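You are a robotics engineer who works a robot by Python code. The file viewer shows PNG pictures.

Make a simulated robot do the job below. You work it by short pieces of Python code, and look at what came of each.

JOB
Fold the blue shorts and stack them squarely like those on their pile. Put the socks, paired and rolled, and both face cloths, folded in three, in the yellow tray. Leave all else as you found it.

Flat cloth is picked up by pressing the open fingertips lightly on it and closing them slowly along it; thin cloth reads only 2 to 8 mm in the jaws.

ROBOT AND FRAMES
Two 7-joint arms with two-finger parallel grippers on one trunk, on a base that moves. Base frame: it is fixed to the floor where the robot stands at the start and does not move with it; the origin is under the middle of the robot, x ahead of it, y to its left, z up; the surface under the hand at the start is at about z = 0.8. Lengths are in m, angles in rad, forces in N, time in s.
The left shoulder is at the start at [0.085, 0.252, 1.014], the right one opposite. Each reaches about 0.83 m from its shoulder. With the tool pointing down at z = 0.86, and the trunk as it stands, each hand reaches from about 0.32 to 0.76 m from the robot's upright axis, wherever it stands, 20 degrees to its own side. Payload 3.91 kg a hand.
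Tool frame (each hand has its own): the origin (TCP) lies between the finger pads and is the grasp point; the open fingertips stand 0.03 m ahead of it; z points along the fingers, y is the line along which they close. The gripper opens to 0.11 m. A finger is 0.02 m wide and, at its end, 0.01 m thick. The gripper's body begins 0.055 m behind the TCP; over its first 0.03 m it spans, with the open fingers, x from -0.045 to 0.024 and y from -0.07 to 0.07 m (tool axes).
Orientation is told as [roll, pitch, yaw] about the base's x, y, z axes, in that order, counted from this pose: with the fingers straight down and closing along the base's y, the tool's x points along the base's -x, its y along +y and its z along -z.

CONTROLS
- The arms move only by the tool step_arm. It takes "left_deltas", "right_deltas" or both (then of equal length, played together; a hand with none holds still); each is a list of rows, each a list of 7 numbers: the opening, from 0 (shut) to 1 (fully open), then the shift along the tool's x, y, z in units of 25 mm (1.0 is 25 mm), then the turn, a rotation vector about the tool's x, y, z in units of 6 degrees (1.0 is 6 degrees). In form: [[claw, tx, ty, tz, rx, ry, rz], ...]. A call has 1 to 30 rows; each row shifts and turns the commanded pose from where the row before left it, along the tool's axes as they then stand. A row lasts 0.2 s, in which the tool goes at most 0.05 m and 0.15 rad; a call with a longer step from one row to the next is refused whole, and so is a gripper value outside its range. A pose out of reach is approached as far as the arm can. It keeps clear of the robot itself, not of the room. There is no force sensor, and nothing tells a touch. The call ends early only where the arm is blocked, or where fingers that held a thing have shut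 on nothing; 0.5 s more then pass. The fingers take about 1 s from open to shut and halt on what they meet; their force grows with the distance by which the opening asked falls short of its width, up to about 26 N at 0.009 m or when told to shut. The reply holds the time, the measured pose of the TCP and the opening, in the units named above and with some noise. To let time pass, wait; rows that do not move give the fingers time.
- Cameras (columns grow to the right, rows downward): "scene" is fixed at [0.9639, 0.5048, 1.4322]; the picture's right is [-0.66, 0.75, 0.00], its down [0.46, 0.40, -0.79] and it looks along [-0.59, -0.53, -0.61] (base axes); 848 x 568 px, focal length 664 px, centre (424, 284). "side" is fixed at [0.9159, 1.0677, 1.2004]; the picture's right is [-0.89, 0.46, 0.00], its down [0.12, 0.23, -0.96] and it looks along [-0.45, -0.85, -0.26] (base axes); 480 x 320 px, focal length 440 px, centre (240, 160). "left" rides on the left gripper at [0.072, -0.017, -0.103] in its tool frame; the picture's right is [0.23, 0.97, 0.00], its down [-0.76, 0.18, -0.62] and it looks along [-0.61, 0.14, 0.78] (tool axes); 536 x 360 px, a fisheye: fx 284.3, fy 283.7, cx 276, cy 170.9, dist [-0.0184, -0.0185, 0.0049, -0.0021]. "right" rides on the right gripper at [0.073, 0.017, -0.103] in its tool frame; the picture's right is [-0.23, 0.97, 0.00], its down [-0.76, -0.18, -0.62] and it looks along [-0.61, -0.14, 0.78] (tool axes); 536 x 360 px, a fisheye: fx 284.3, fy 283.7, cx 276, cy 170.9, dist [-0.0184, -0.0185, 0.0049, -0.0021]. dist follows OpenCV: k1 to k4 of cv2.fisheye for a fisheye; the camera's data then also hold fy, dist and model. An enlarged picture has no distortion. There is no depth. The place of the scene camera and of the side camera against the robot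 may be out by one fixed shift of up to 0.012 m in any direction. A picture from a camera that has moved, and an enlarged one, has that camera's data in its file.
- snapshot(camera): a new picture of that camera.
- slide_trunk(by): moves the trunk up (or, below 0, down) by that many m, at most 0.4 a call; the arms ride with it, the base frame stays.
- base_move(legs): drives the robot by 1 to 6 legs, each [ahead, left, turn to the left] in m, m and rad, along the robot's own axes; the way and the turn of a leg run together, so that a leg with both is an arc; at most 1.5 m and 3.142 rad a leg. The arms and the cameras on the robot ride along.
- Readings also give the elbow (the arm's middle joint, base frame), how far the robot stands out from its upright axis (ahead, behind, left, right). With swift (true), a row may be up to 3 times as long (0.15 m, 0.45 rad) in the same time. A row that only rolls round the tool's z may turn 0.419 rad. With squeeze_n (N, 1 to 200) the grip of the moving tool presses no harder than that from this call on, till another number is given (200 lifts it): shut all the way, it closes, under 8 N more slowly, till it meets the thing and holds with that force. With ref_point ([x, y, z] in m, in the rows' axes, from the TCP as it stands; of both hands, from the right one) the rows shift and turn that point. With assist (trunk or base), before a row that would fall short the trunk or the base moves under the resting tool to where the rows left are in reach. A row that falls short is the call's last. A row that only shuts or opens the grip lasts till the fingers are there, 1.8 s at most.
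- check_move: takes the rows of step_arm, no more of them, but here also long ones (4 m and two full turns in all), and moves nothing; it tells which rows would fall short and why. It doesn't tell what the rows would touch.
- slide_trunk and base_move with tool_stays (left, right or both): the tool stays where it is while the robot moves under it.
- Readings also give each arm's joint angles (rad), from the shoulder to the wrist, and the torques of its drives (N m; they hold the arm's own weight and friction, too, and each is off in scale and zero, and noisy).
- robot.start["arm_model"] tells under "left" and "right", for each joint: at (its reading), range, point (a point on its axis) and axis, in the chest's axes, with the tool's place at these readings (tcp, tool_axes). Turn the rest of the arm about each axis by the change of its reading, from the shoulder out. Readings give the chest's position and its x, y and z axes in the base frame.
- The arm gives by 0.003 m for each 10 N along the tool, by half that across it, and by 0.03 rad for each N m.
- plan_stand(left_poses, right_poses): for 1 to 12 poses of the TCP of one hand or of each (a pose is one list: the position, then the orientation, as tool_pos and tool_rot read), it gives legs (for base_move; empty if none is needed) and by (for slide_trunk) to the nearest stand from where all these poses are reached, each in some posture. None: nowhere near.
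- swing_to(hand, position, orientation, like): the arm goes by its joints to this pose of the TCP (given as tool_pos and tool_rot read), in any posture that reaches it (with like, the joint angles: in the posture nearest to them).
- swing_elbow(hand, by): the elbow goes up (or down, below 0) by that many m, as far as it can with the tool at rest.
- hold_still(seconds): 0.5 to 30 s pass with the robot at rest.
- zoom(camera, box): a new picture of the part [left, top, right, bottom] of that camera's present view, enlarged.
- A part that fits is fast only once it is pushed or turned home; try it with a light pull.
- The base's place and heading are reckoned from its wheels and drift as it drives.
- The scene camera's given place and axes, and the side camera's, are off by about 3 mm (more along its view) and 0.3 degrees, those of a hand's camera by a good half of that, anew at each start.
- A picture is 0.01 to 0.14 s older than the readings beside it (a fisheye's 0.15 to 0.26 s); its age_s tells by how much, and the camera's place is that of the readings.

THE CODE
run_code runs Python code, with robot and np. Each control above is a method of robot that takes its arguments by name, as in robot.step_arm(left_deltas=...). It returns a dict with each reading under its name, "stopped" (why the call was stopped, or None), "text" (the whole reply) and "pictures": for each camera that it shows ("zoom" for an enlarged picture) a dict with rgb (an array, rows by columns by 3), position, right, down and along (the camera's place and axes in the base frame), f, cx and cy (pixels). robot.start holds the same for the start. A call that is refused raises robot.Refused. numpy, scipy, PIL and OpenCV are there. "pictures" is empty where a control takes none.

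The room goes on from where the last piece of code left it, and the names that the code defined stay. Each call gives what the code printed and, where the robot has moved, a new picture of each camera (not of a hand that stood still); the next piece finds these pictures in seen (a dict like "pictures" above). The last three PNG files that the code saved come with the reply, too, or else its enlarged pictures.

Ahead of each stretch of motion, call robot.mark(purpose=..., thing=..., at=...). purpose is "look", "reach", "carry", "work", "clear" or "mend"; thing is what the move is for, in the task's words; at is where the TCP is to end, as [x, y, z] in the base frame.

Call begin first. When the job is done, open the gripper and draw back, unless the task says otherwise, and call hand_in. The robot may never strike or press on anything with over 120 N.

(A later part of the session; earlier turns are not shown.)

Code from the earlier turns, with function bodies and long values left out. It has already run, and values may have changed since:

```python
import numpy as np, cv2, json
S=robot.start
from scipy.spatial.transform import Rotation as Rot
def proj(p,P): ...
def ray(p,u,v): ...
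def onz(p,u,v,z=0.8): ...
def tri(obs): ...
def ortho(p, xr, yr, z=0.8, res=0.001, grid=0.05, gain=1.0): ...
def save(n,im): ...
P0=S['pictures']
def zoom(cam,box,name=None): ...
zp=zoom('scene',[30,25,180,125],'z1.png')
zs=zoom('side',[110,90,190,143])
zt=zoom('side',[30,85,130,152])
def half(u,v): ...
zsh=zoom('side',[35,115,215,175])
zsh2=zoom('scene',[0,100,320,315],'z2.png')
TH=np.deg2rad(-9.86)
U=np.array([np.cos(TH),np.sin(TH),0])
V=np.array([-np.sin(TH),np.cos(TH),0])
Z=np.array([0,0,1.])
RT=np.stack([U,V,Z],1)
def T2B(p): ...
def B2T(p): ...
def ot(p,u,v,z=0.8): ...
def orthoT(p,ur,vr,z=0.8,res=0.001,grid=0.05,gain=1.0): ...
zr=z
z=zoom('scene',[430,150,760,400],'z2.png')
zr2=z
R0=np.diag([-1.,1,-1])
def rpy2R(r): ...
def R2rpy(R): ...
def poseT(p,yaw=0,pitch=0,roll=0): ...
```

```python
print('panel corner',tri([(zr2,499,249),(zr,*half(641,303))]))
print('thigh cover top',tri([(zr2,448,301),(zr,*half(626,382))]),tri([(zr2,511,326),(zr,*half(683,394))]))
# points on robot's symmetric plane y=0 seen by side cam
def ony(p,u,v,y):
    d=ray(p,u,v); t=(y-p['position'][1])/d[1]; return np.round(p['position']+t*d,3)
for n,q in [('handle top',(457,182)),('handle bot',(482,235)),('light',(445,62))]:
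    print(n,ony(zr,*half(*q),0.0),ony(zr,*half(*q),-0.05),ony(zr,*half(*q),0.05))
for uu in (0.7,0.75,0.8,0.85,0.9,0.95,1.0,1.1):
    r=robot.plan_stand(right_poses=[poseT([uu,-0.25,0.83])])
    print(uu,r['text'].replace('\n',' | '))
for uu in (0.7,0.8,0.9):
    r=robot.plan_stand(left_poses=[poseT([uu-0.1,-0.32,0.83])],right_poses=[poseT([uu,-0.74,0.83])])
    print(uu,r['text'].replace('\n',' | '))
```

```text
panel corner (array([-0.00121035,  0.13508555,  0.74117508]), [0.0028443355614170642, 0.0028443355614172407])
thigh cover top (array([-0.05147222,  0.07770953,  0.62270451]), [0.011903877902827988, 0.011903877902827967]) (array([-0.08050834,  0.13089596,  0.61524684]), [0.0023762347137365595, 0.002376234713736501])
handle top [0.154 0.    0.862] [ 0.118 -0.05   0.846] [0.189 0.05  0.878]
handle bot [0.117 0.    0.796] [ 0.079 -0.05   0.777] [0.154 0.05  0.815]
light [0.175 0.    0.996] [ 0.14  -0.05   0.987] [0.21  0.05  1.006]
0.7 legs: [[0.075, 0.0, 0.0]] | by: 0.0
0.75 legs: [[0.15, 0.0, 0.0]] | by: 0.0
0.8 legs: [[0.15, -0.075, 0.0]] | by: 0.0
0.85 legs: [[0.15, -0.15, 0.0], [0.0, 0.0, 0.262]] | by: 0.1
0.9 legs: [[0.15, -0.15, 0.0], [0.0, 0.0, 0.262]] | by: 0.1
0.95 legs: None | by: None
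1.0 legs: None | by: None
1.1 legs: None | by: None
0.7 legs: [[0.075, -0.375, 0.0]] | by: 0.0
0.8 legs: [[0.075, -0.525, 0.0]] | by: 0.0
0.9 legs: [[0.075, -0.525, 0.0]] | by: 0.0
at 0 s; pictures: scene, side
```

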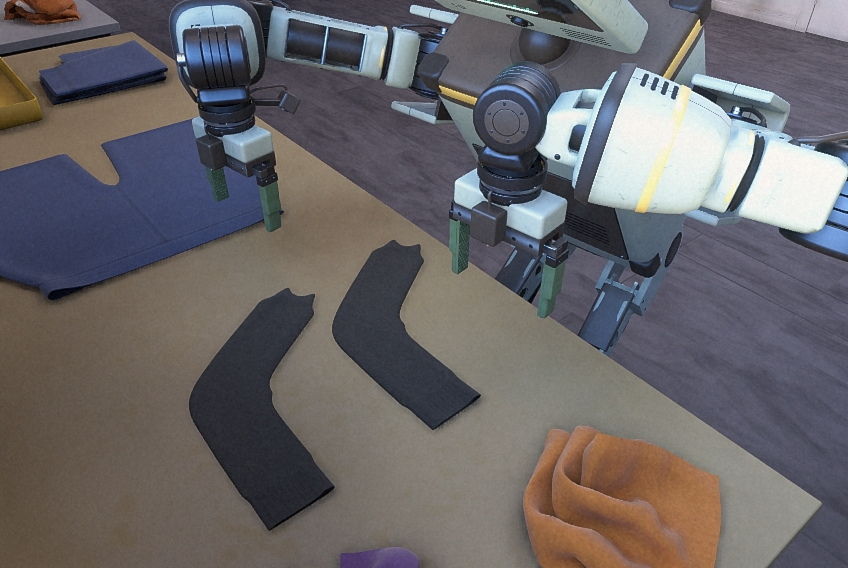

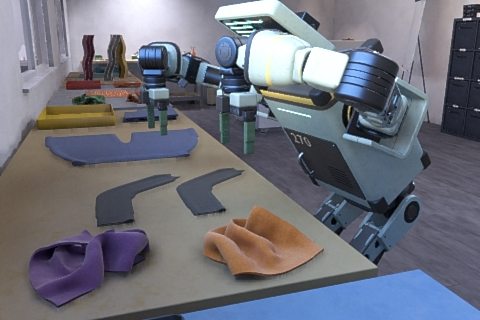

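```python
from scipy.optimize import least_squares
from scipy.spatial.transform import Slerp
AM=S['arm_model']
def fk_chest(h,q):
    m=AM[h]; R=np.eye(3); t=np.zeros(3); pts=[]
    for i in range(7):
        a=np.array(m['axis'][i]); a=a/np.linalg.norm(a); p=np.array(m['point'][i])
        pts.append(R@p+t)
        Ri=Rot.from_rotvec(a*(q[i]-m['at'][i])).as_matrix()
        t=R@(p-Ri@p)+t; R=R@Ri
    return R@np.array(m['tcp'])+t, R@np.array(m['tool_axes']).T, np.array(pts)
def chest_of(r): return np.array(r['chest position']),np.array(r['chest axes']).T
def fk(h,q,ch):
    p,R,pts=fk_chest(h,q); return ch[0]+ch[1]@p, ch[1]@R, ch[0]+pts@ch[1].T
ch0=chest_of(S)
for h in ('left','right'):
    p,R,pts=fk(h,S[h+'_joint angles'],ch0); print(p,R2rpy(R),pts.round(3))
def chest_at(u,v,head,dz=0):  # head relative to table
    Rz=Rot.from_euler('z',TH+head).as_matrix()
    return T2B([u,v,0])+Rz@np.array([0.070,0,1.0253+dz]), Rz@ch0[1]
def ik(h,p,R,ch,q0=None,marg=0.03):
    rg=np.array(AM[h]['range']); q0=np.array(AM[h]['at'] if q0 is None else q0,float)
    q0=np.clip(q0,rg[:,0]+marg+1e-3,rg[:,1]-marg-1e-3)
    def f(q):
        pp,RR,_=fk(h,q,ch)
        return np.r_[(pp-p)*10,Rot.from_matrix(RR@R.T).as_rotvec()*2,(q-q0)*0.01]
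    s=least_squares(f,q0,bounds=(rg[:,0]+marg,rg[:,1]-marg),max_nfev=60)
    return s.x,np.linalg.norm(s.fun[:3])/10,np.linalg.norm(s.fun[3:6])/2
def RTool(yaw=0,pitch=0,roll=0):
    # degrees, table frame. pitch>0: fingers lean away (+u); roll>0: fingers lean to +v; yaw about the tool's own axis applied first
    return RT@Rot.from_euler('x',roll,degrees=True).as_matrix()@Rot.from_euler('y',-pitch,degrees=True).as_matrix()@Rot.from_euler('z',yaw,degrees=True).as_matrix()@R0
print(B2T(RTool(0,20,0)[:,2]),B2T(RTool(0,0,20)[:,2]))
for head in (0,10,15):
  for ub in (0.13,0.15):
    ch=chest_at(ub,-0.52,np.deg2rad(head))
    out=[]
    for h,P in (('left',[0.81,-0.32,0.83]),('right',[0.92,-0.74,0.83])):
        for yaw in (90,-90):
            for pit in (0,10):
                q,e,er=ik(h,T2B(P),RTool(yaw,pit),ch); out.append((h[0],yaw,pit,round(e,3),round(er,2),round(q[3],2)))
    print(head,ub,out)
```

```text
[0.45757515 0.16630103 0.97956976] [-0.00211517 -0.00074341 -0.00581911] [[0.085 0.182 1.014]
 [0.085 0.252 1.014]
 [0.155 0.317 1.044]
 [0.335 0.446 1.12 ]
 [0.392 0.363 1.144]
 [0.457 0.167 1.17 ]
 [0.458 0.167 1.115]]
[ 0.52931178 -0.21880426  0.95824187] [0.00132452 0.00829308 0.00351225] [[ 0.085 -0.182  1.014]
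 [ 0.085 -0.252  1.014]
 [ 0.155 -0.319  1.037]
 [ 0.338 -0.454  1.097]
 [ 0.415 -0.391  1.119]
 [ 0.531 -0.219  1.148]
 [ 0.53  -0.219  1.093]]
[ 3.42020143e-01  2.87070250e-18 -9.39692621e-01] [ 2.64304511e-18  3.42020143e-01 -9.39692621e-01]
0 0.13 [('l', 90, 0, np.float64(0.0), np.float64(0.0), np.float64(0.96)), ('l', 90, 10, np.float64(0.0), np.float64(0.0), np.float64(1.2)), ('l', -90, 0, np.float64(0.051), np.float64(0.61), np.float64(1.73)), ('l', -90, 10, np.float64(0.039), np.float64(0.47), np.float64(1.72)), ('r', 90, 0, np.float64(0.033), np.float64(0.15), np.float64(0.19)), ('r', 90, 10, np.float64(0.015), np.float64(0.07), np.float64(0.19)), ('r', -90, 0, np.float64(0.033), np.float64(0.15), np.float64(0.19)), ('r', -90, 10, np.float64(0.015), np.float64(0.07), np.float64(0.19))]
0 0.15 [('l', 90, 0, np.float64(0.0), np.float64(0.0), np.float64(1.11)), ('l', 90, 10, np.float64(0.0), np.float64(0.0), np.float64(1.32)), ('l', -90, 0, np.float64(0.049), np.float64(0.58), np.float64(1.79)), ('l', -90, 10, np.float64(0.037), np.float64(0.44), np.float64(1.78)), ('r', 90, 0, np.float64(0.022), np.float64(0.1), np.float64(0.19)), ('r', 90, 10, np.float64(0.005), np.float64(0.02), np.float64(0.19)), ('r', -90, 0, np.float64(0.022), np.float64(0.1), np.float64(0.19)), ('r', -90, 10, np.float64(0.005), np.float64(0.02), np.float64(0.19))]
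10 0.13 [('l', 90, 0, np.float64(0.0), np.float64(0.0), np.float64(0.31)), ('l', 90, 10, np.float64(0.0), np.float64(0.0), np.float64(0.84)), ('l', -90, 0, np.float64(0.054), np.float64(0.66), np.float64(1.6)), ('l', -90, 10, np.float64(0.042), np.float64(0.52), np.float64(1.58)), ('r', 90, 0, np.float64(0.01), np.float64(0.05), np.float64(0.19)), ('r', 90, 10, np.float64(0.0), np.float64(0.0), np.float64(0.61)), ('r', -90, 0, np.float64(0.01), np.float64(0.05), np.float64(0.19)), ('r', -90, 10, np.float64(0.0), np.float64(0.0), np.float64(0.61))]
10 0.15 [('l', 90, 0, np.float64(0.0), np.float64(0.0), np.float64(0.7)), ('l', 90, 10, np.float64(0.0), np.float64(0.0), np.float64(1.01)), ('l', -90, 0, np.float64(0.052), np.float64(0.63), np.float64(1.66)), ('l', -90, 10, np.float64(0.04), np.float64(0.49), np.float64(1.64)), ('r', 90, 0, np.float64(0.0), np.float64(0.0), np.float64(0.33)), ('r', 90, 10, np.float64(0.0), np.float64(0.0), np.float64(0.85)), ('r', -90, 0, np.float64(0.0), np.float64(0.0), np.float64(0.33)), ('r', -90, 10, np.float64(0.0), np.float64(0.0), np.float64(0.85))]
15 0.13 [('l', 90, 0, np.float64(0.012), np.float64(0.06), np.float64(0.19)), ('l', 90, 10, np.float64(0.0), np.float64(0.0), np.float64(0.55)), ('l', -90, 0, np.float64(0.057), np.float64(0.69), np.float64(1.53)), ('l', -90, 10, np.float64(0.045), np.float64(0.55), np.float64(1.51)), ('r', 90, 0, np.float64(0.0), np.float64(0.0), np.float64(0.33)), ('r', 90, 10, np.float64(0.0), np.float64(0.0), np.float64(0.85)), ('r', -90, 0, np.float64(0.0), np.float64(0.0), np.float64(0.32)), ('r', -90, 10, np.float64(0.0), np.float64(0.0), np.float64(0.85))]
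15 0.15 [('l', 90, 0, np.float64(0.001), np.float64(0.01), np.float64(0.2)), ('l', 90, 10, np.float64(0.0), np.float64(0.0), np.float64(0.81)), ('l', -90, 0, np.float64(0.054), np.float64(0.66), np.float64(1.59)), ('l', -90, 10, np.float64(0.042), np.float64(0.51), np.float64(1.57)), ('r', 90, 0, np.float64(0.0), np.float64(0.0), np.float64(0.71)), ('r', 90, 10, np.float64(0.0), np.float64(0.0), np.float64(1.02)), ('r', -90, 0, np.float64(0.0), np.float64(0.0), np.float64(0.71)), ('r', -90, 10, np.float64(0.0), np.float64(0.0), np.float64(1.02))]
at 0 s; pictures: none, as the robot has not moved
```

```python
LAST=dict(S); CMD={}
def sync(r,hands=('left','right')):
    for h in hands: CMD[h]=[np.array(r[h+'_tool_pos']),rpy2R(r[h+'_tool_rot'])]
sync(S); GAP={'left':0.11,'right':0.11}
def upd(r):
    for k,v in r.items():
        if k not in('pictures',): LAST[k]=v
    return r
def baseT(r=None):
    r=r or LAST; x,y,h=r['robot x, y, heading']; p=B2T([x,y,0]); return np.round([p[0],p[1],np.rad2deg(h-TH)],4)
def rep(r,tq=False):
    s='t=%.1f stop=%s base=%s chest=%s'%(r['time_s'],r['stopped'],baseT(r),np.round(B2T(r['chest position']),3))
    for h in ('left','right'):
        p=np.array(r[h+'_tool_pos']); R=rpy2R(r[h+'_tool_rot'])
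        s+='\n %s T=%s gap=%.4f err(mm)=%s rot=%.1f q=%s'%(h[0],np.round(B2T(p),4),r[h+'_finger_gap'],np.round(B2T(p-CMD[h][0])*1000,1),np.rad2deg(Rot.from_matrix(R@CMD[h][1].T).magnitude()),np.round(r[h+'_joint angles'],2))
        if tq: s+=' tq=%s'%r[h+'_joint torques']
    print(s)
def drive(u,v,head,**kw):
    x,y,h=LAST['robot x, y, heading']; tgt=T2B([u,v,0]); d=tgt[:2]-[x,y]
    dh=TH+np.deg2rad(head)-h
    # constant body twist (arc) that ends at the target
    c,s=np.cos(h),np.sin(h); dl=np.array([c*d[0]+s*d[1],-s*d[0]+c*d[1]])
    if abs(dh)>1e-4:
        A=np.array([[np.sin(dh),-(1-np.cos(dh))],[1-np.cos(dh),np.sin(dh)]])/dh
        dl=np.linalg.solve(A,dl)
    r=upd(robot.base_move(legs=[[float(dl[0]),float(dl[1]),float(dh)]],**kw)); sync(r); rep(r); return r
print(robot.plan_stand(left_poses=[list(T2B([0.83,-0.345,0.83]))+list(R2rpy(RTool(90)))],right_poses=[list(T2B([0.92,-0.72,0.83]))+list(R2rpy(RTool(-90)))])['text'])
robot.mark(purpose='reach',thing='blue shorts',at=list(T2B([0.70,-0.62,0.96])))
r=drive(0.14,-0.50,13)
print(r['text'])
```

```text
legs: None
by: None
t=5.3 stop=None base=[ 0.1406 -0.5053 13.0686] chest=[ 0.207 -0.487  1.025]
 l T=[ 0.5487 -0.2382  0.9795] gap=0.1099 err(mm)=[0. 0. 0.] rot=0.0 q=[ 2.58  0.71 -1.58  1.94 -1.19  1.69 -1.9 ]
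 r T=[ 0.7047 -0.5973  0.958 ] gap=0.1099 err(mm)=[0. 0. 0.] rot=0.0 q=[ 2.5   0.74 -1.61  1.7   1.84 -1.72  0.98]
time_s: 5.3
left_tool_pos: [0.4998, -0.3286, 0.9795]
left_tool_rot: [-0.002, -0.002, 0.045]
left_finger_gap: 0.1099
left_joint angles: [2.585, 0.709, -1.58, 1.937, -1.192, 1.693, -1.897]
left_joint torques: [15.01, -0.85, 6.33, -2.31, -0.12, 0.25, 0.33]
left_elbow: [0.3629, -0.0561, 1.1209]
right_tool_pos: [0.592, -0.7092, 0.958]
right_tool_rot: [0.002, 0.009, 0.058]
right_finger_gap: 0.1099
right_joint angles: [2.505, 0.74, -1.613, 1.705, 1.84, -1.716, 0.976]
right_joint torques: [18.14, -0.98, 7.1, -2.67, -0.13, 0.01, -0.05]
right_elbow: [0.413, -0.9541, 1.0971]
trunk travel left (down, up): [-0.274, 0.241]
robot x, y, heading: [0.052, -0.5219, 0.056]
stands out: [0.58, 0.32, 0.51, 0.52]
chest position: [0.1205, -0.5153, 1.0253]
chest axes: [[0.8181, 0.0439, -0.5733], [-0.0534, 0.9986, 0.0003], [0.5725, 0.0304, 0.8193]]
at 5 s; pictures: scene, right, left, side
```

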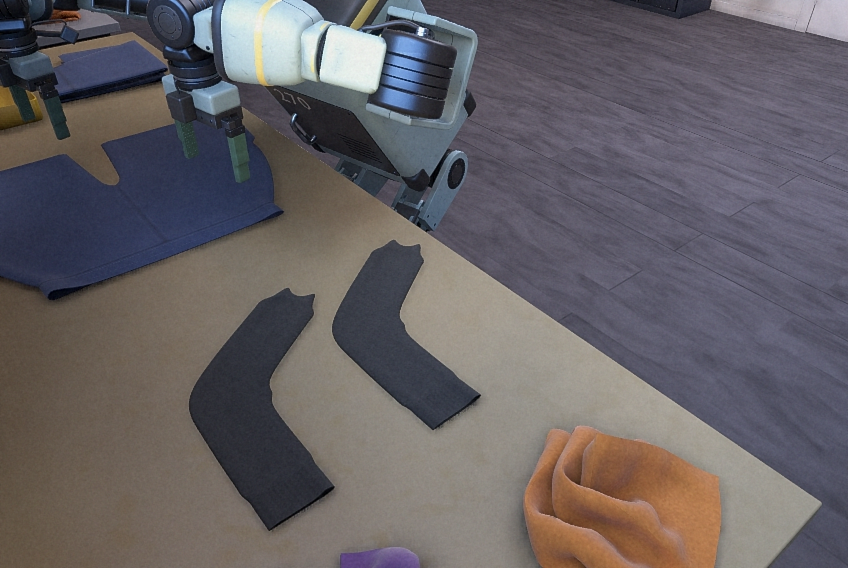

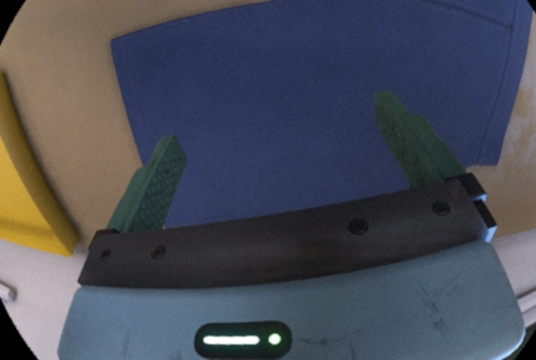

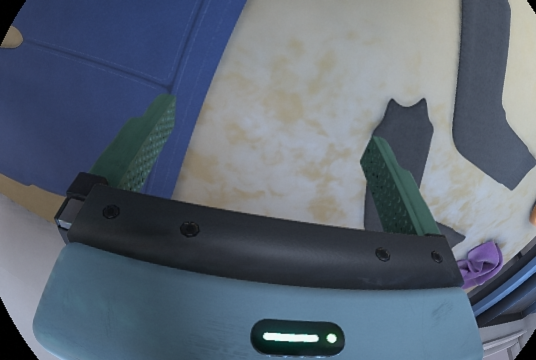

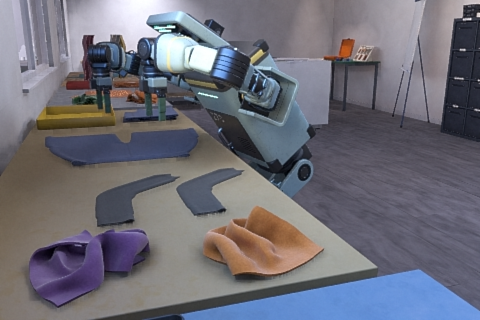

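```python
P1=seen
a=orthoT(P1['left'],(0.3,1.05),(-0.9,0.2),z=0.805,res=0.001,gain=1.2)
b=orthoT(P1['right'],(0.3,1.05),(-1.15,-0.05),z=0.805,res=0.001,gain=1.2)
save('o1.png',a); save('o2.png',b)
z=zoom('side',[130,70,330,203]); save('z1.png',cv2.resize(z['rgb'],None,fx=2,fy=2,interpolation=cv2.INTER_CUBIC))
def rows_from(h,poses,start=None):
    p,R=start or CMD[h]; rows=[]
    for (pn,Rn,g) in poses:
        d=R.T@(pn-p); w=Rot.from_matrix(R.T@Rn).as_rotvec()
        rows.append([float(np.clip(g/0.11,0,1))]+[float(x) for x in d/0.025]+[float(x) for x in w/np.deg2rad(6)])
        p,R=pn,Rn
    return rows
def cur(h): return B2T(CMD[h][0]),CMD[h][1],GAP[h]
def interp(h,wps,ns,start=None,smooth=False):
    # wps: list of (posT,R,gap) ; ns rows for each leg
    p,R,g=start or cur(h); out=[]
    for (pn,Rn,gn),n in zip(wps,ns):
        pn=np.array(p if pn is None else pn,float); Rn=R if Rn is None else Rn; gn=g if gn is None else gn
        w=Rot.from_matrix(R.T@Rn).as_rotvec()
        for i in range(1,n+1):
            s=i/n
            out.append((T2B(p+(pn-p)*s),R@Rot.from_rotvec(w*s).as_matrix(),g+(gn-g)*s))
        p,R,g=pn,Rn,gn
    return out
def check(L=None,Rr=None):
    kw={}
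    if L: kw['left_deltas']=rows_from('left',L)
    if Rr: kw['right_deltas']=rows_from('right',Rr)
    r=robot.check_move(**kw); print(r['text']); return r
L=interp('left',[([0.83,-0.345,0.90],RTool(90),0.06),([0.83,-0.345,0.828],None,None)],[12,3])
Rr=interp('right',[([0.92,-0.72,0.90],RTool(-90),0.06),([0.92,-0.72,0.828],None,None)],[12,3])
r=check(L,Rr)
```

```text
left hand would fall short: row 11, 12 (row 11: the arm is stretched; short by 0.014 m and 0.07 rad; no clear posture reaches the last pose from here; it does with the base 0.1 m ahead and 0.0 to the left; it does with the tool turned by [-0.087, -0.524, 0.0] rad about the base axes; with assist the robot looks for a place from which the rows are in reach)
at 5 s; pictures: scene, side, o1.png, o2.png, z1.png
```

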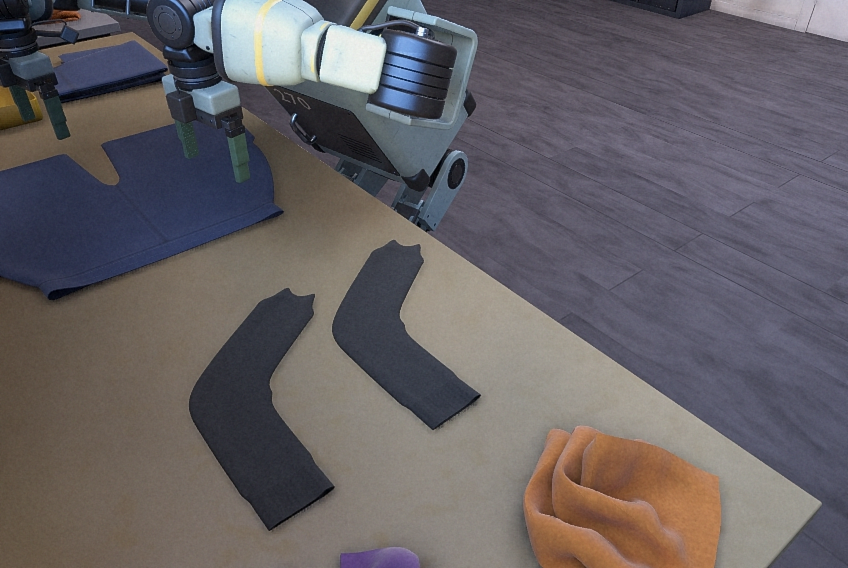

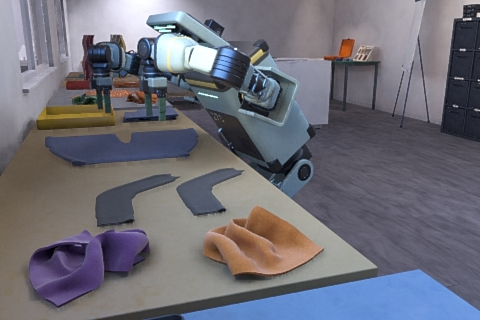

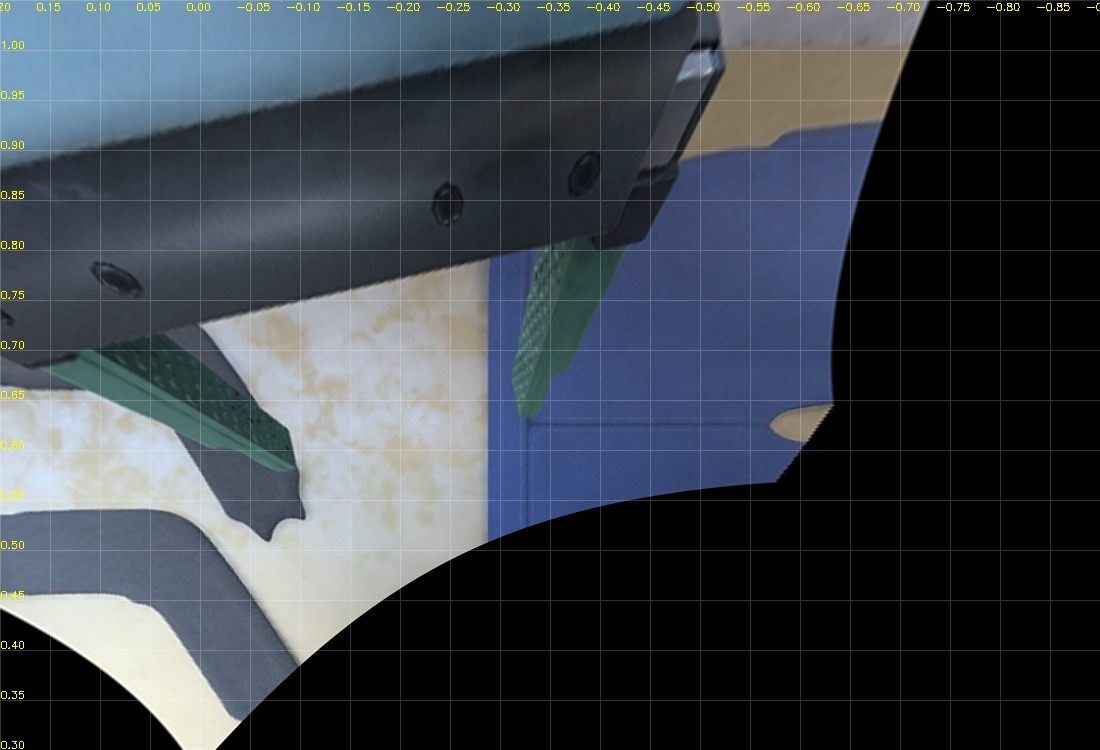

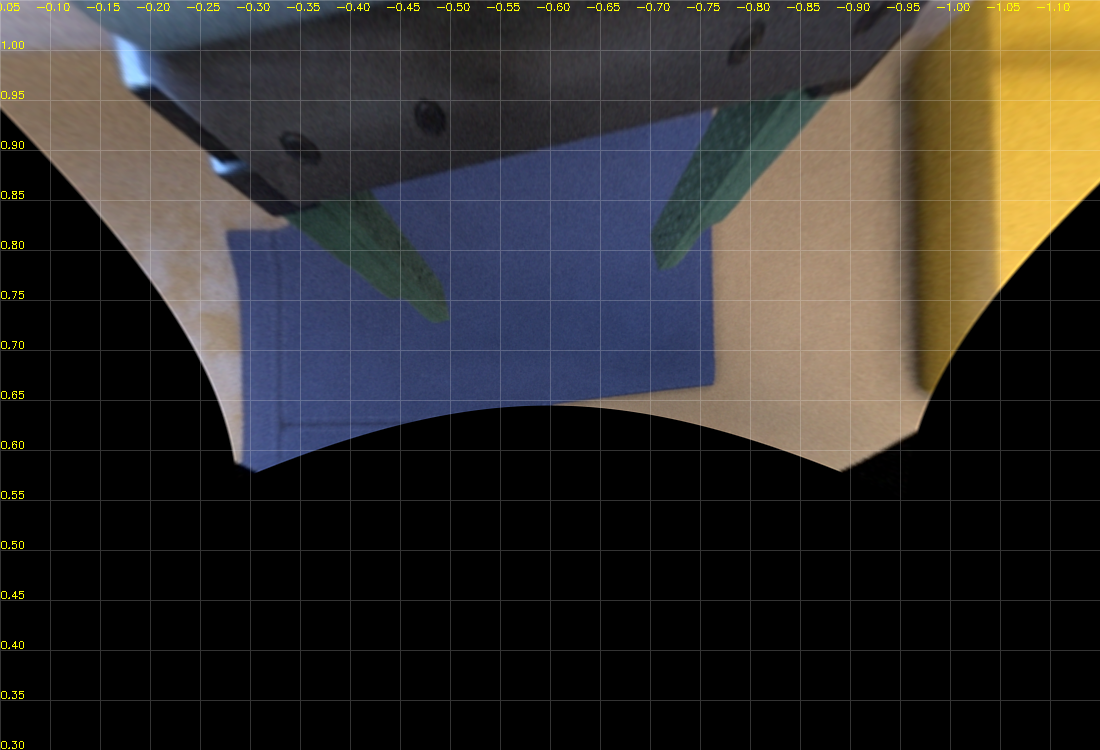

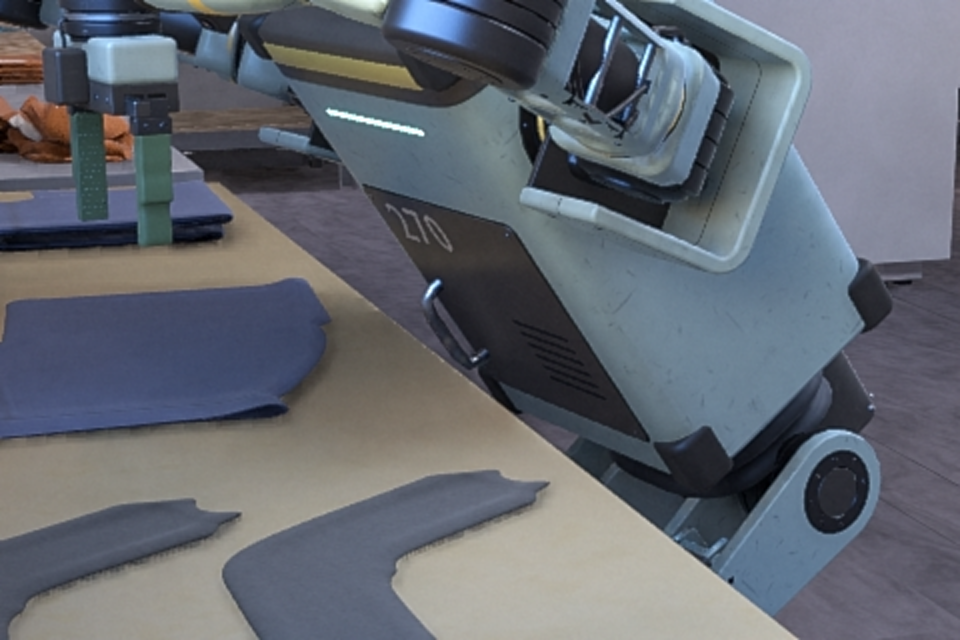

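```python
def ok(h,wps,ns):
    rows=rows_from(h,interp(h,wps,ns))
    t=robot.check_move(**{h+'_deltas':rows})['text']
    return ('fall short' not in t),t
for h,v,yaw in (('left',-0.32,90),('left',-0.32,13),('right',-0.73,-90),('right',-0.73,13)):
    for pit in (0,10,20,30):
        lo,hi=0.7,1.05
        for _ in range(6):
            m=(lo+hi)/2
            o,t=ok(h,[([m-0.03,v,0.87],RTool(yaw,pit),0.06),([m,v,0.828],None,None)],[14,3])
            if o: lo=m
            else: hi=m
        q,e,er=ik(h,T2B([lo,v,0.828]),RTool(yaw,pit),chest_of(LAST))
        print(h,yaw,pit,round(lo,3),np.round(q,2))
print(t)
```

```text
left 90 0 0.804 [ 2.22 -0.23 -1.77  0.27 -1.36  1.55 -1.31]
left 90 10 0.837 [ 2.21 -0.22 -1.78  0.28 -1.4   1.37 -1.3 ]
left 90 20 0.87 [ 2.19 -0.25 -1.8   0.22 -1.43  1.19 -1.31]
left 90 30 0.897 [ 2.19 -0.19 -1.82  0.35 -1.51  1.   -1.21]
left 13 0 0.804 [ 2.21 -0.23 -1.76  0.27 -1.38  1.55 -2.65]
left 13 10 0.837 [ 2.21 -0.22 -1.77  0.28 -1.41  1.37 -2.64]
left 13 20 0.87 [ 2.19 -0.25 -1.79  0.23 -1.44  1.19 -2.65]
left 13 30 0.897 [ 2.19 -0.19 -1.81  0.34 -1.52  1.   -2.55]
right -90 0 0.924 [ 2.2   0.32 -1.72  0.19  1.71 -1.56  1.67]
right -90 10 0.957 [ 2.2   0.32 -1.72  0.2   1.7  -1.38  1.67]
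right -90 20 0.984 [ 2.2   0.4  -1.74  0.37  1.66 -1.19  1.77]
right -90 30 1.017 [ 2.16  0.33 -1.74  0.21  1.67 -1.    1.7 ]
right 13 0 0.924 [ 2.2   0.32 -1.7   0.2   1.69 -1.56 -0.13]
right 13 10 0.957 [ 2.2   0.32 -1.69  0.2   1.67 -1.38 -0.12]
right 13 20 0.984 [ 2.2   0.4  -1.73  0.37  1.65 -1.19 -0.02]
right 13 30 1.017 [ 2.16  0.33 -1.73  0.23  1.66 -1.   -0.09]
right hand would fall short: row 17 (row 17: the arm is stretched; short by 0.009 m and 0.0 rad; the last pose is in reach with the trunk moved by -0.05 m; with assist the robot looks for a place from which the rows are in reach)
at 5 s; pictures: scene, side
```

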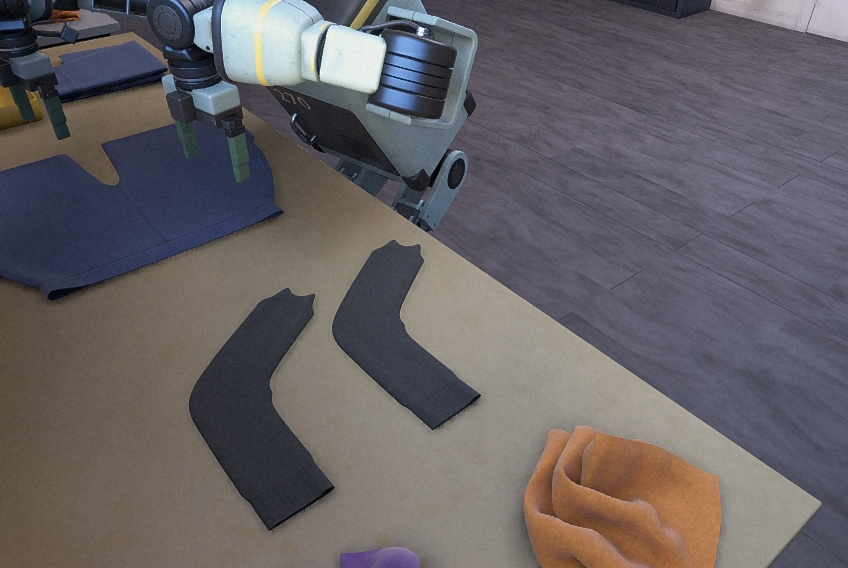

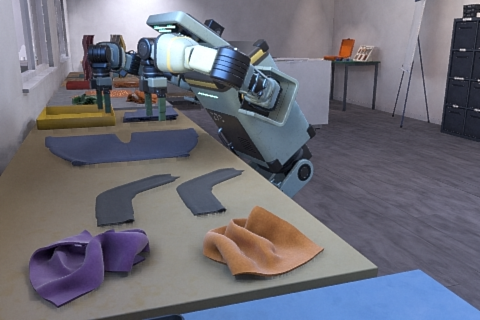

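```python
from scipy.interpolate import PchipInterpolator
def path(h,wps,ts,start=None):
    # smooth path through waypoints (posT,R,gap) reached at row numbers ts
    p,R,g=start or cur(h); Ps=[np.array(p,float)];Rs=[R];Gs=[g]
    for (pn,Rn,gn) in wps:
        Ps.append(Ps[-1] if pn is None else np.array(pn,float)); Rs.append(Rs[-1] if Rn is None else Rn); Gs.append(Gs[-1] if gn is None else gn)
    t=np.r_[0,ts]; tt=np.arange(1,ts[-1]+1)
    P=PchipInterpolator(t,np.array(Ps))(tt) if len(t)>2 else np.array([Ps[0]+(Ps[1]-Ps[0])*x/ts[-1] for x in tt])
    RR=Slerp(t,Rot.from_matrix(Rs))(tt).as_matrix(); G=np.interp(tt,t,Gs)
    return [(T2B(P[i]),RR[i],float(G[i])) for i in range(len(tt))]
def go(L=None,Rr=None,tq=False,chk=True,**kw):
    n=max(len(L or []),len(Rr or []))
    seq={}
    if L: seq['left']=L+[L[-1]]*(n-len(L))
    if Rr: seq['right']=Rr+[Rr[-1]]*(n-len(Rr))
    for i in range(0,n,30):
        a={h+'_deltas':rows_from(h,s[i:i+30]) for h,s in seq.items()}
        if chk:
            t=robot.check_move(**a)['text']
            if 'fall short' in t: print('NOT MOVED (chunk %d):'%i,t); return None
        r=upd(robot.step_arm(**a,**kw))
        for h,s in seq.items():
            e=s[i:i+30][-1]; CMD[h]=[e[0],e[1]]; GAP[h]=e[2]
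        if r['stopped'] or 'short' in r['text']:
            print(r['text']); rep(r,tq); return r
    rep(r,tq); return r
def mark(purpose,thing,at): robot.mark(purpose=purpose,thing=thing,at=[float(x) for x in T2B(at)])
mark('reach','blue shorts',[0.915,-0.725,0.86])
L=path('left',[([0.78,-0.305,0.90],RTool(85,8),0.052),([0.803,-0.313,0.86],RTool(90,8),None)],[10,13])
Rr=path('right',[([0.895,-0.712,0.895],RTool(-85,8),0.052),([0.917,-0.725,0.86],RTool(-90,8),None)],[13,15])
r=go(L,Rr,tq=True)
print(r['text'])
```

```text
t=8.7 stop=None base=[ 0.1406 -0.5055 13.0686] chest=[ 0.206 -0.487  1.028]
 l T=[ 0.8026 -0.3126  0.8596] gap=0.0522 err(mm)=[-0.4  0.4 -0.4] rot=0.2 q=[ 2.31  0.01 -1.78  0.76 -1.4   1.41 -1.06] tq=[22.8, 1.3, 4.28, -1.78, -0.18, 0.15, 0.43]
 r T=[ 0.917  -0.7256  0.8603] gap=0.0522 err(mm)=[-0.  -0.6  0.3] rot=0.2 q=[ 2.29  0.6  -1.72  0.8   1.64 -1.44  1.99] tq=[22.54, -0.05, 4.59, -1.88, -0.15, 0.07, -0.04]
time_s: 8.7
left_tool_pos: [0.7372, -0.4454, 0.8596]
left_tool_rot: [-0.136, 0.002, 1.4]
left_finger_gap: 0.0522
left_joint angles: [2.309, 0.012, -1.775, 0.764, -1.4, 1.408, -1.056]
left_joint torques: [22.8, 1.3, 4.28, -1.78, -0.18, 0.15, 0.43]
left_elbow: [0.4549, -0.2701, 1.054]
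right_tool_pos: [0.7792, -0.8719, 0.8603]
right_tool_rot: [0.136, 0.0, -1.742]
right_finger_gap: 0.0522
right_joint angles: [2.29, 0.599, -1.724, 0.796, 1.644, -1.445, 1.99]
right_joint torques: [22.54, -0.05, 4.59, -1.88, -0.15, 0.07, -0.04]
right_elbow: [0.4491, -0.913, 1.0439]
left joints allow a turn about the tool's z of: [1.92, -4.014]
right joints allow a turn about the tool's z of: [0.873, -4.887]
trunk travel left (down, up): [-0.274, 0.241]
robot x, y, heading: [0.052, -0.5221, 0.056]
stands out: [0.76, 0.32, 0.31, 0.48]
chest position: [0.12, -0.5153, 1.0281]
chest axes: [[0.8197, 0.0439, -0.5711], [-0.0535, 0.9986, 0.0], [0.5703, 0.0305, 0.8209]]
at 9 s; pictures: scene, right, left, side
```

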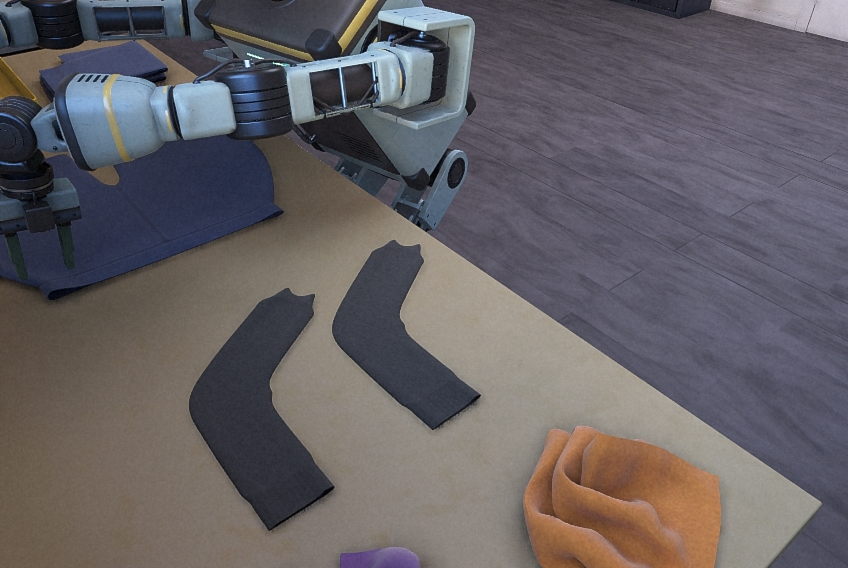

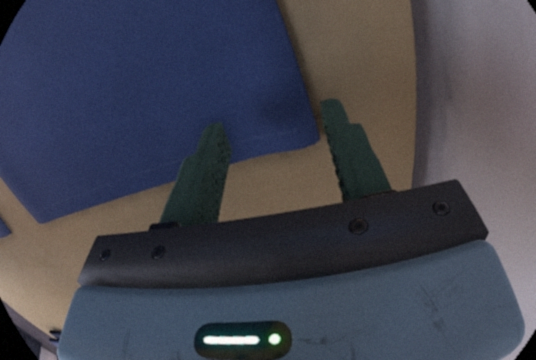

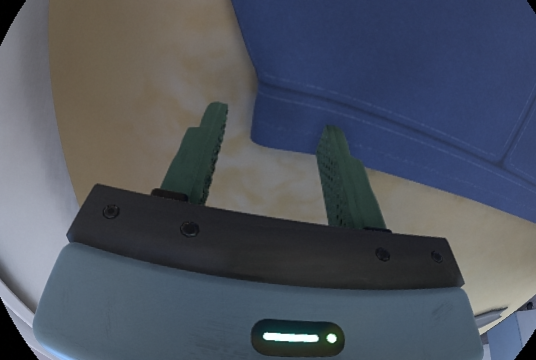

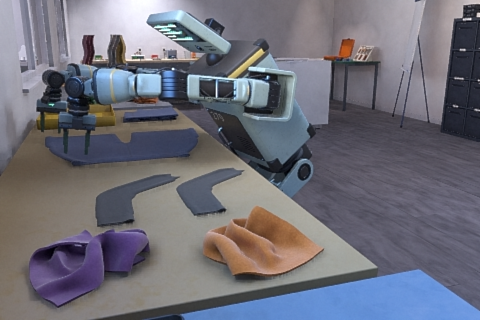

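```python
P2={k:robot.snapshot(camera=k)['pictures'][k] for k in ('left','right')}
a=orthoT(P2['left'],(0.58,0.93),(-0.5,-0.2),z=0.812,res=0.0005,gain=1.4,grid=0.02)
b=orthoT(P2['right'],(0.64,0.99),(-0.85,-0.55),z=0.812,res=0.0005,gain=1.6,grid=0.02)
save('o1.png',np.hstack([a,b]))
def big(p,box,s=3,gain=1.3):
    im=p['rgb'][box[1]:box[3],box[0]:box[2]]
    return np.clip(cv2.resize(im,None,fx=s,fy=s,interpolation=cv2.INTER_CUBIC)*float(gain),0,255).astype(np.uint8)
def triT(obs):
    X,e=tri(obs); return np.round(B2T(X),4),np.round(e,4)
print('waist seam junction',triT([(P2['left'],502,163),(P1['left'],171,89),(P1['right'],513,27),(P0['right'],112,138)]))
print('waist corner',triT([(P2['left'],251,141),(P1['right'],498,164)]))
print('inner hem',triT([(P2['right'],42,222),(P1['right'],111,40)]))
print('sock toe',triT([(P0['right'],350,6),(P0['left'],41,58),(P1['left'],392,98)]))
z=zoom('scene',[0,200,150,300],'z1.png')
```

```text
Traceback (most recent call last):
  File "code13", line 5, in <module>
    save('o1.png',np.hstack([a,b]))
                  ~~~~~~~~~^^^^^^^
ValueError: all the input array dimensions except for the concatenation axis must match exactly, but along dimension 0, the array at index 0 has size 701 and the array at index 1 has size 700
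at 9 s; pictures: none, as the robot has not moved
```

```python
def hcat(*ims):
    H=max(i.shape[0] for i in ims); return np.hstack([np.pad(i,((0,H-i.shape[0]),(0,4),(0,0))) for i in ims])
save('o1.png',hcat(a,b))
def big(p,box,s=3,gain=1.3):
    im=p['rgb'][box[1]:box[3],box[0]:box[2]]
    return np.clip(cv2.resize(im,None,fx=s,fy=s,interpolation=cv2.INTER_CUBIC)*float(gain),0,255).astype(np.uint8)
def triT(obs):
    X,e=tri(obs); return np.round(B2T(X),4),np.round(e,4)
print('waist seam junction',triT([(P2['left'],502,163),(P1['left'],171,89),(P1['right'],513,27),(P0['right'],112,138)]))
print('waist corner',triT([(P2['left'],251,141),(P1['right'],498,164)]))
print('inner hem',triT([(P2['right'],42,222),(P1['right'],111,40)]))
print('sock toe',triT([(P0['right'],350,6),(P0['left'],41,58),(P1['left'],392,98)]))
z=zoom('scene',[0,200,150,300],'z1.png')
```

```text
waist seam junction (array([ 0.6265, -0.3263,  0.8026]), array([0.0022, 0.0015, 0.0036, 0.0011]))
waist corner (array([ 0.8173, -0.281 ,  0.8083]), array([0.0037, 0.0037]))
inner hem (array([ 0.6674, -0.7665,  0.7977]), array([0.0001, 0.0001]))
sock toe (array([ 0.5199, -0.0689,  0.7766]), array([0.023 , 0.0059, 0.0227]))
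at 9 s; pictures: o1.png, z1.png
```

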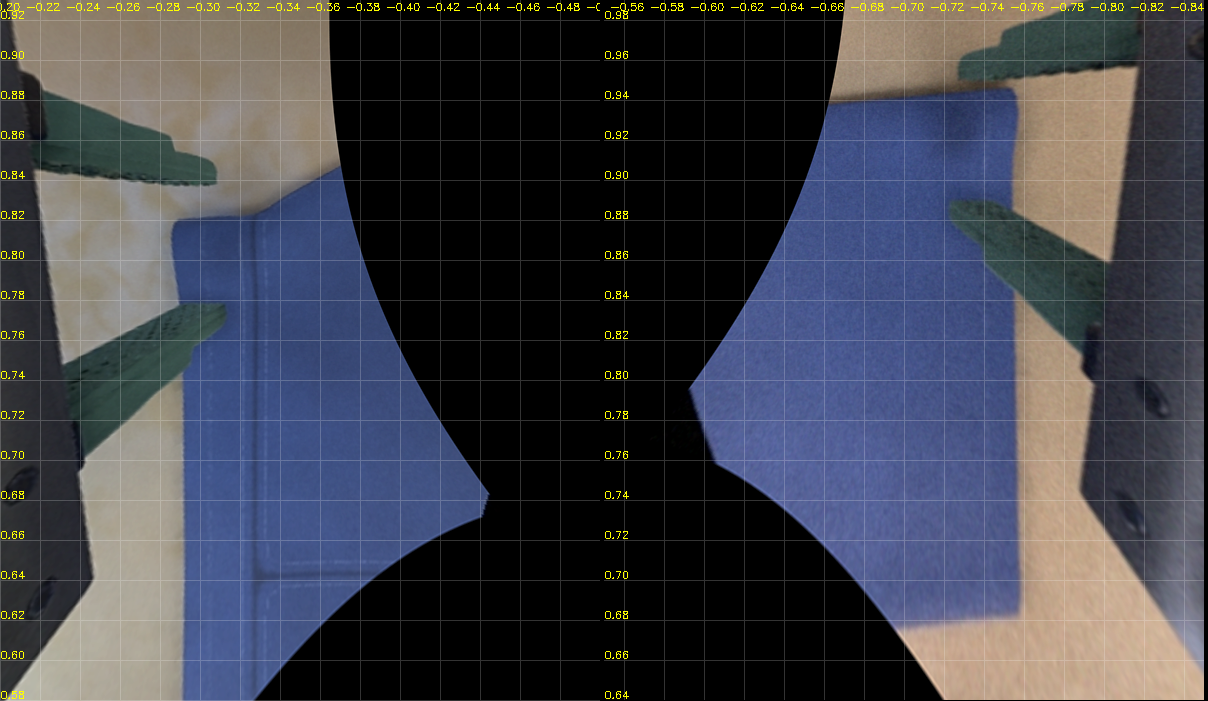

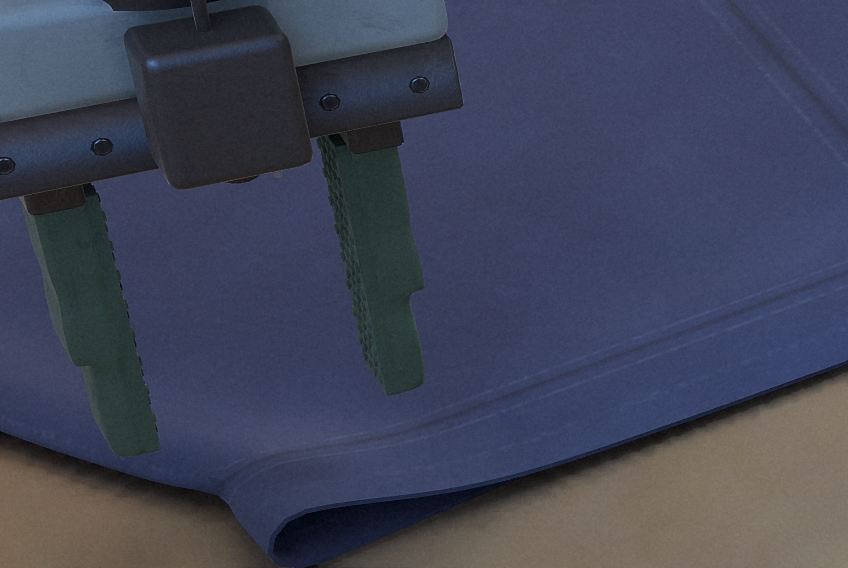

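```python
mark('reach','blue shorts',[0.925,-0.728,0.835])
L=path('left',[([0.803,-0.310,0.843],None,None),([0.803,-0.310,0.836],None,None)],[3,6])
Rr=path('right',[([0.925,-0.728,0.843],None,None),([0.925,-0.728,0.836],None,None)],[3,6])
r=go(L,Rr,tq=True)
z=zoom('scene',[0,220,150,320],'z1.png')
```

```text
t=10.1 stop=None base=[ 0.1406 -0.5054 13.0686] chest=[ 0.206 -0.487  1.028]
 l T=[ 0.8032 -0.3097  0.8362] gap=0.0522 err(mm)=[0.2 0.3 0.2] rot=0.2 q=[ 2.27  0.02 -1.78  0.77 -1.42  1.37 -1.05] tq=[22.44, 1.33, 3.53, -0.93, -0.27, 0.02, 0.27]
 r T=[ 0.9249 -0.7277  0.8364] gap=0.0522 err(mm)=[-0.1  0.3  0.4] rot=0.2 q=[ 2.24  0.57 -1.71  0.72  1.64 -1.41  1.95] tq=[22.98, 0.5, 4.72, -1.38, -0.2, 0.18, 0.0]
at 10 s; pictures: scene, right, left, side, z1.png
```

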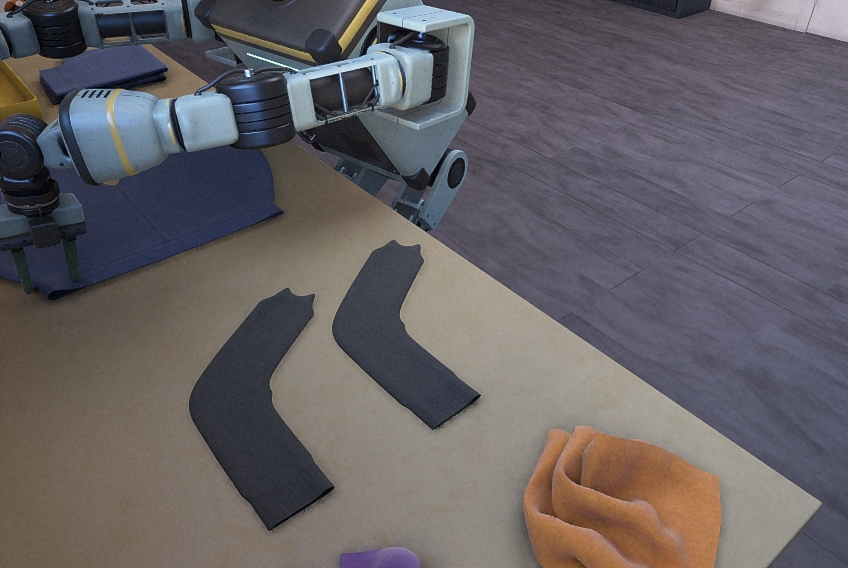

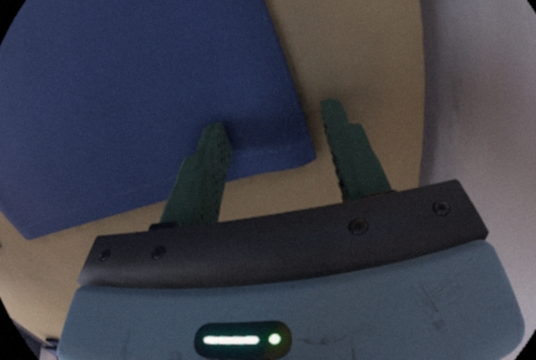

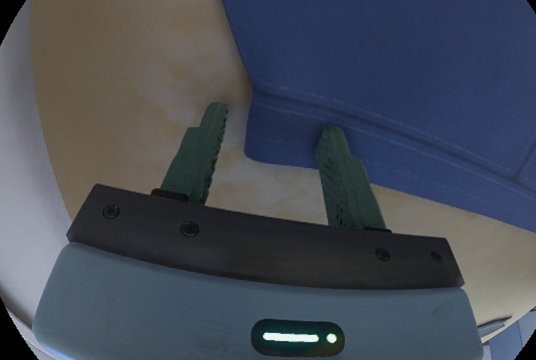

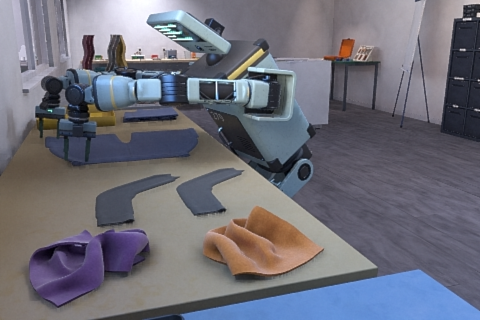

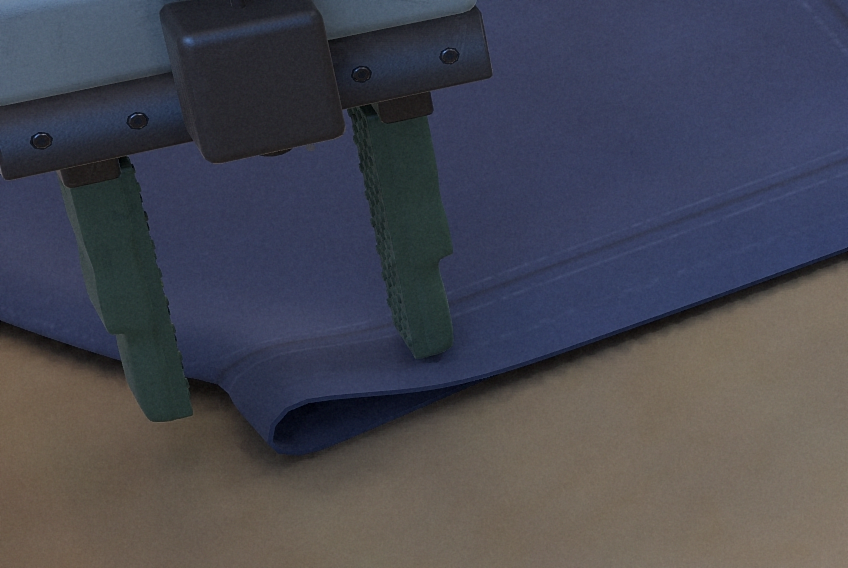

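```python
L=path('left',[([0.803,-0.310,0.832],None,None)],[2])
Rr=path('right',[([0.925,-0.728,0.832],None,None)],[2])
r=go(L,Rr,tq=True)
z=zoom('scene',[0,220,150,320],'z1.png')
```

```text
t=10.8 stop=None base=[ 0.1406 -0.5054 13.0686] chest=[ 0.206 -0.487  1.028]
 l T=[ 0.8029 -0.3097  0.8322] gap=0.0522 err(mm)=[-0.1  0.3  0.2] rot=0.2 q=[ 2.27  0.02 -1.79  0.77 -1.42  1.37 -1.05] tq=[21.37, 0.37, 3.15, -2.04, -0.1, 0.21, 0.35]
 r T=[ 0.9247 -0.7276  0.835 ] gap=0.0518 err(mm)=[-0.3  0.4  3. ] rot=0.2 q=[ 2.24  0.56 -1.71  0.72  1.64 -1.41  1.95] tq=[19.27, -0.07, 3.97, -1.84, -0.05, 0.15, -0.08]
at 11 s; pictures: scene, left, side, z1.png
```

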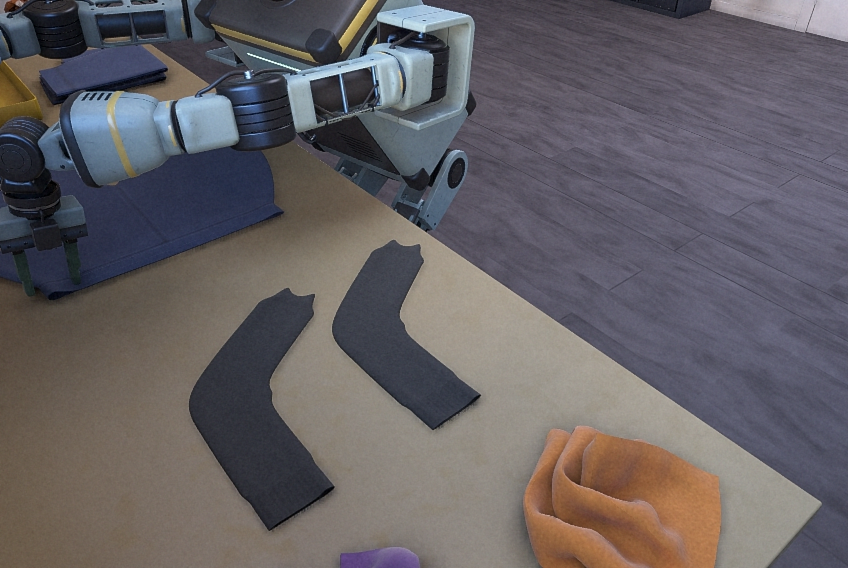

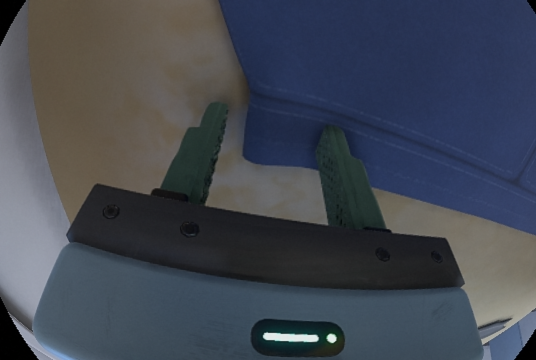

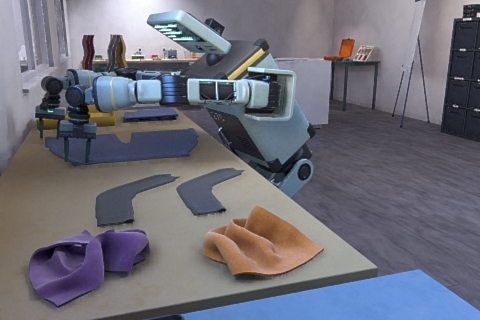

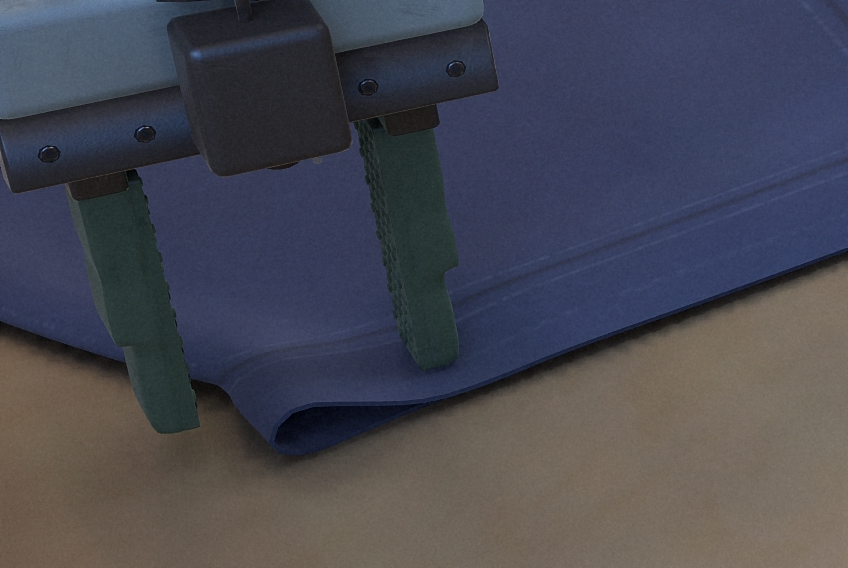

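```python
def closing(h,side,n=7,dz=0.0,gend=0.006,frac=1.0):
    # side: table-frame direction toward the finger that stays put
    p,R,g=cur(h); y=B2T(R[:,1]); y=y*np.sign(y@np.array(side,float))
    out=[]
    for i in range(1,n+1):
        gi=g+(gend-g)*i/n
        out.append((T2B(p+y*(g-gi)/2*frac+[0,0,dz*min(1,i/2)]),R,gi if i<n else 0.0))
    out+= [(out[-1][0],R,0.0)]*2
    return out
mark('work','blue shorts',[0.902,-0.728,0.83])
r=go(closing('left',[-1,0,0],dz=-0.003),closing('right',[-1,0,0],dz=0.001),tq=True)
z=zoom('scene',[0,220,150,320],'z1.png')
```

```text
t=12.7 stop=None base=[ 0.1406 -0.5054 13.0686] chest=[ 0.206 -0.487  1.028]
 l T=[ 0.7806 -0.3107  0.8295] gap=0.0080 err(mm)=[ 0.4 -0.7  3.7] rot=0.3 q=[ 2.29  0.11 -1.8   0.99 -1.44  1.34 -0.93] tq=[17.88, 1.6, 2.5, -0.06, -0.06, 0.65, 0.42]
 r T=[ 0.902  -0.7272  0.8312] gap=0.0000 err(mm)=[-0.2  0.8  1.4] rot=0.2 q=[ 2.25  0.67 -1.71  0.95  1.61 -1.4   2.07] tq=[20.5, 0.9, 5.01, -2.35, -0.25, -0.18, -0.08]
at 13 s; pictures: scene, right, left, side, z1.png
```

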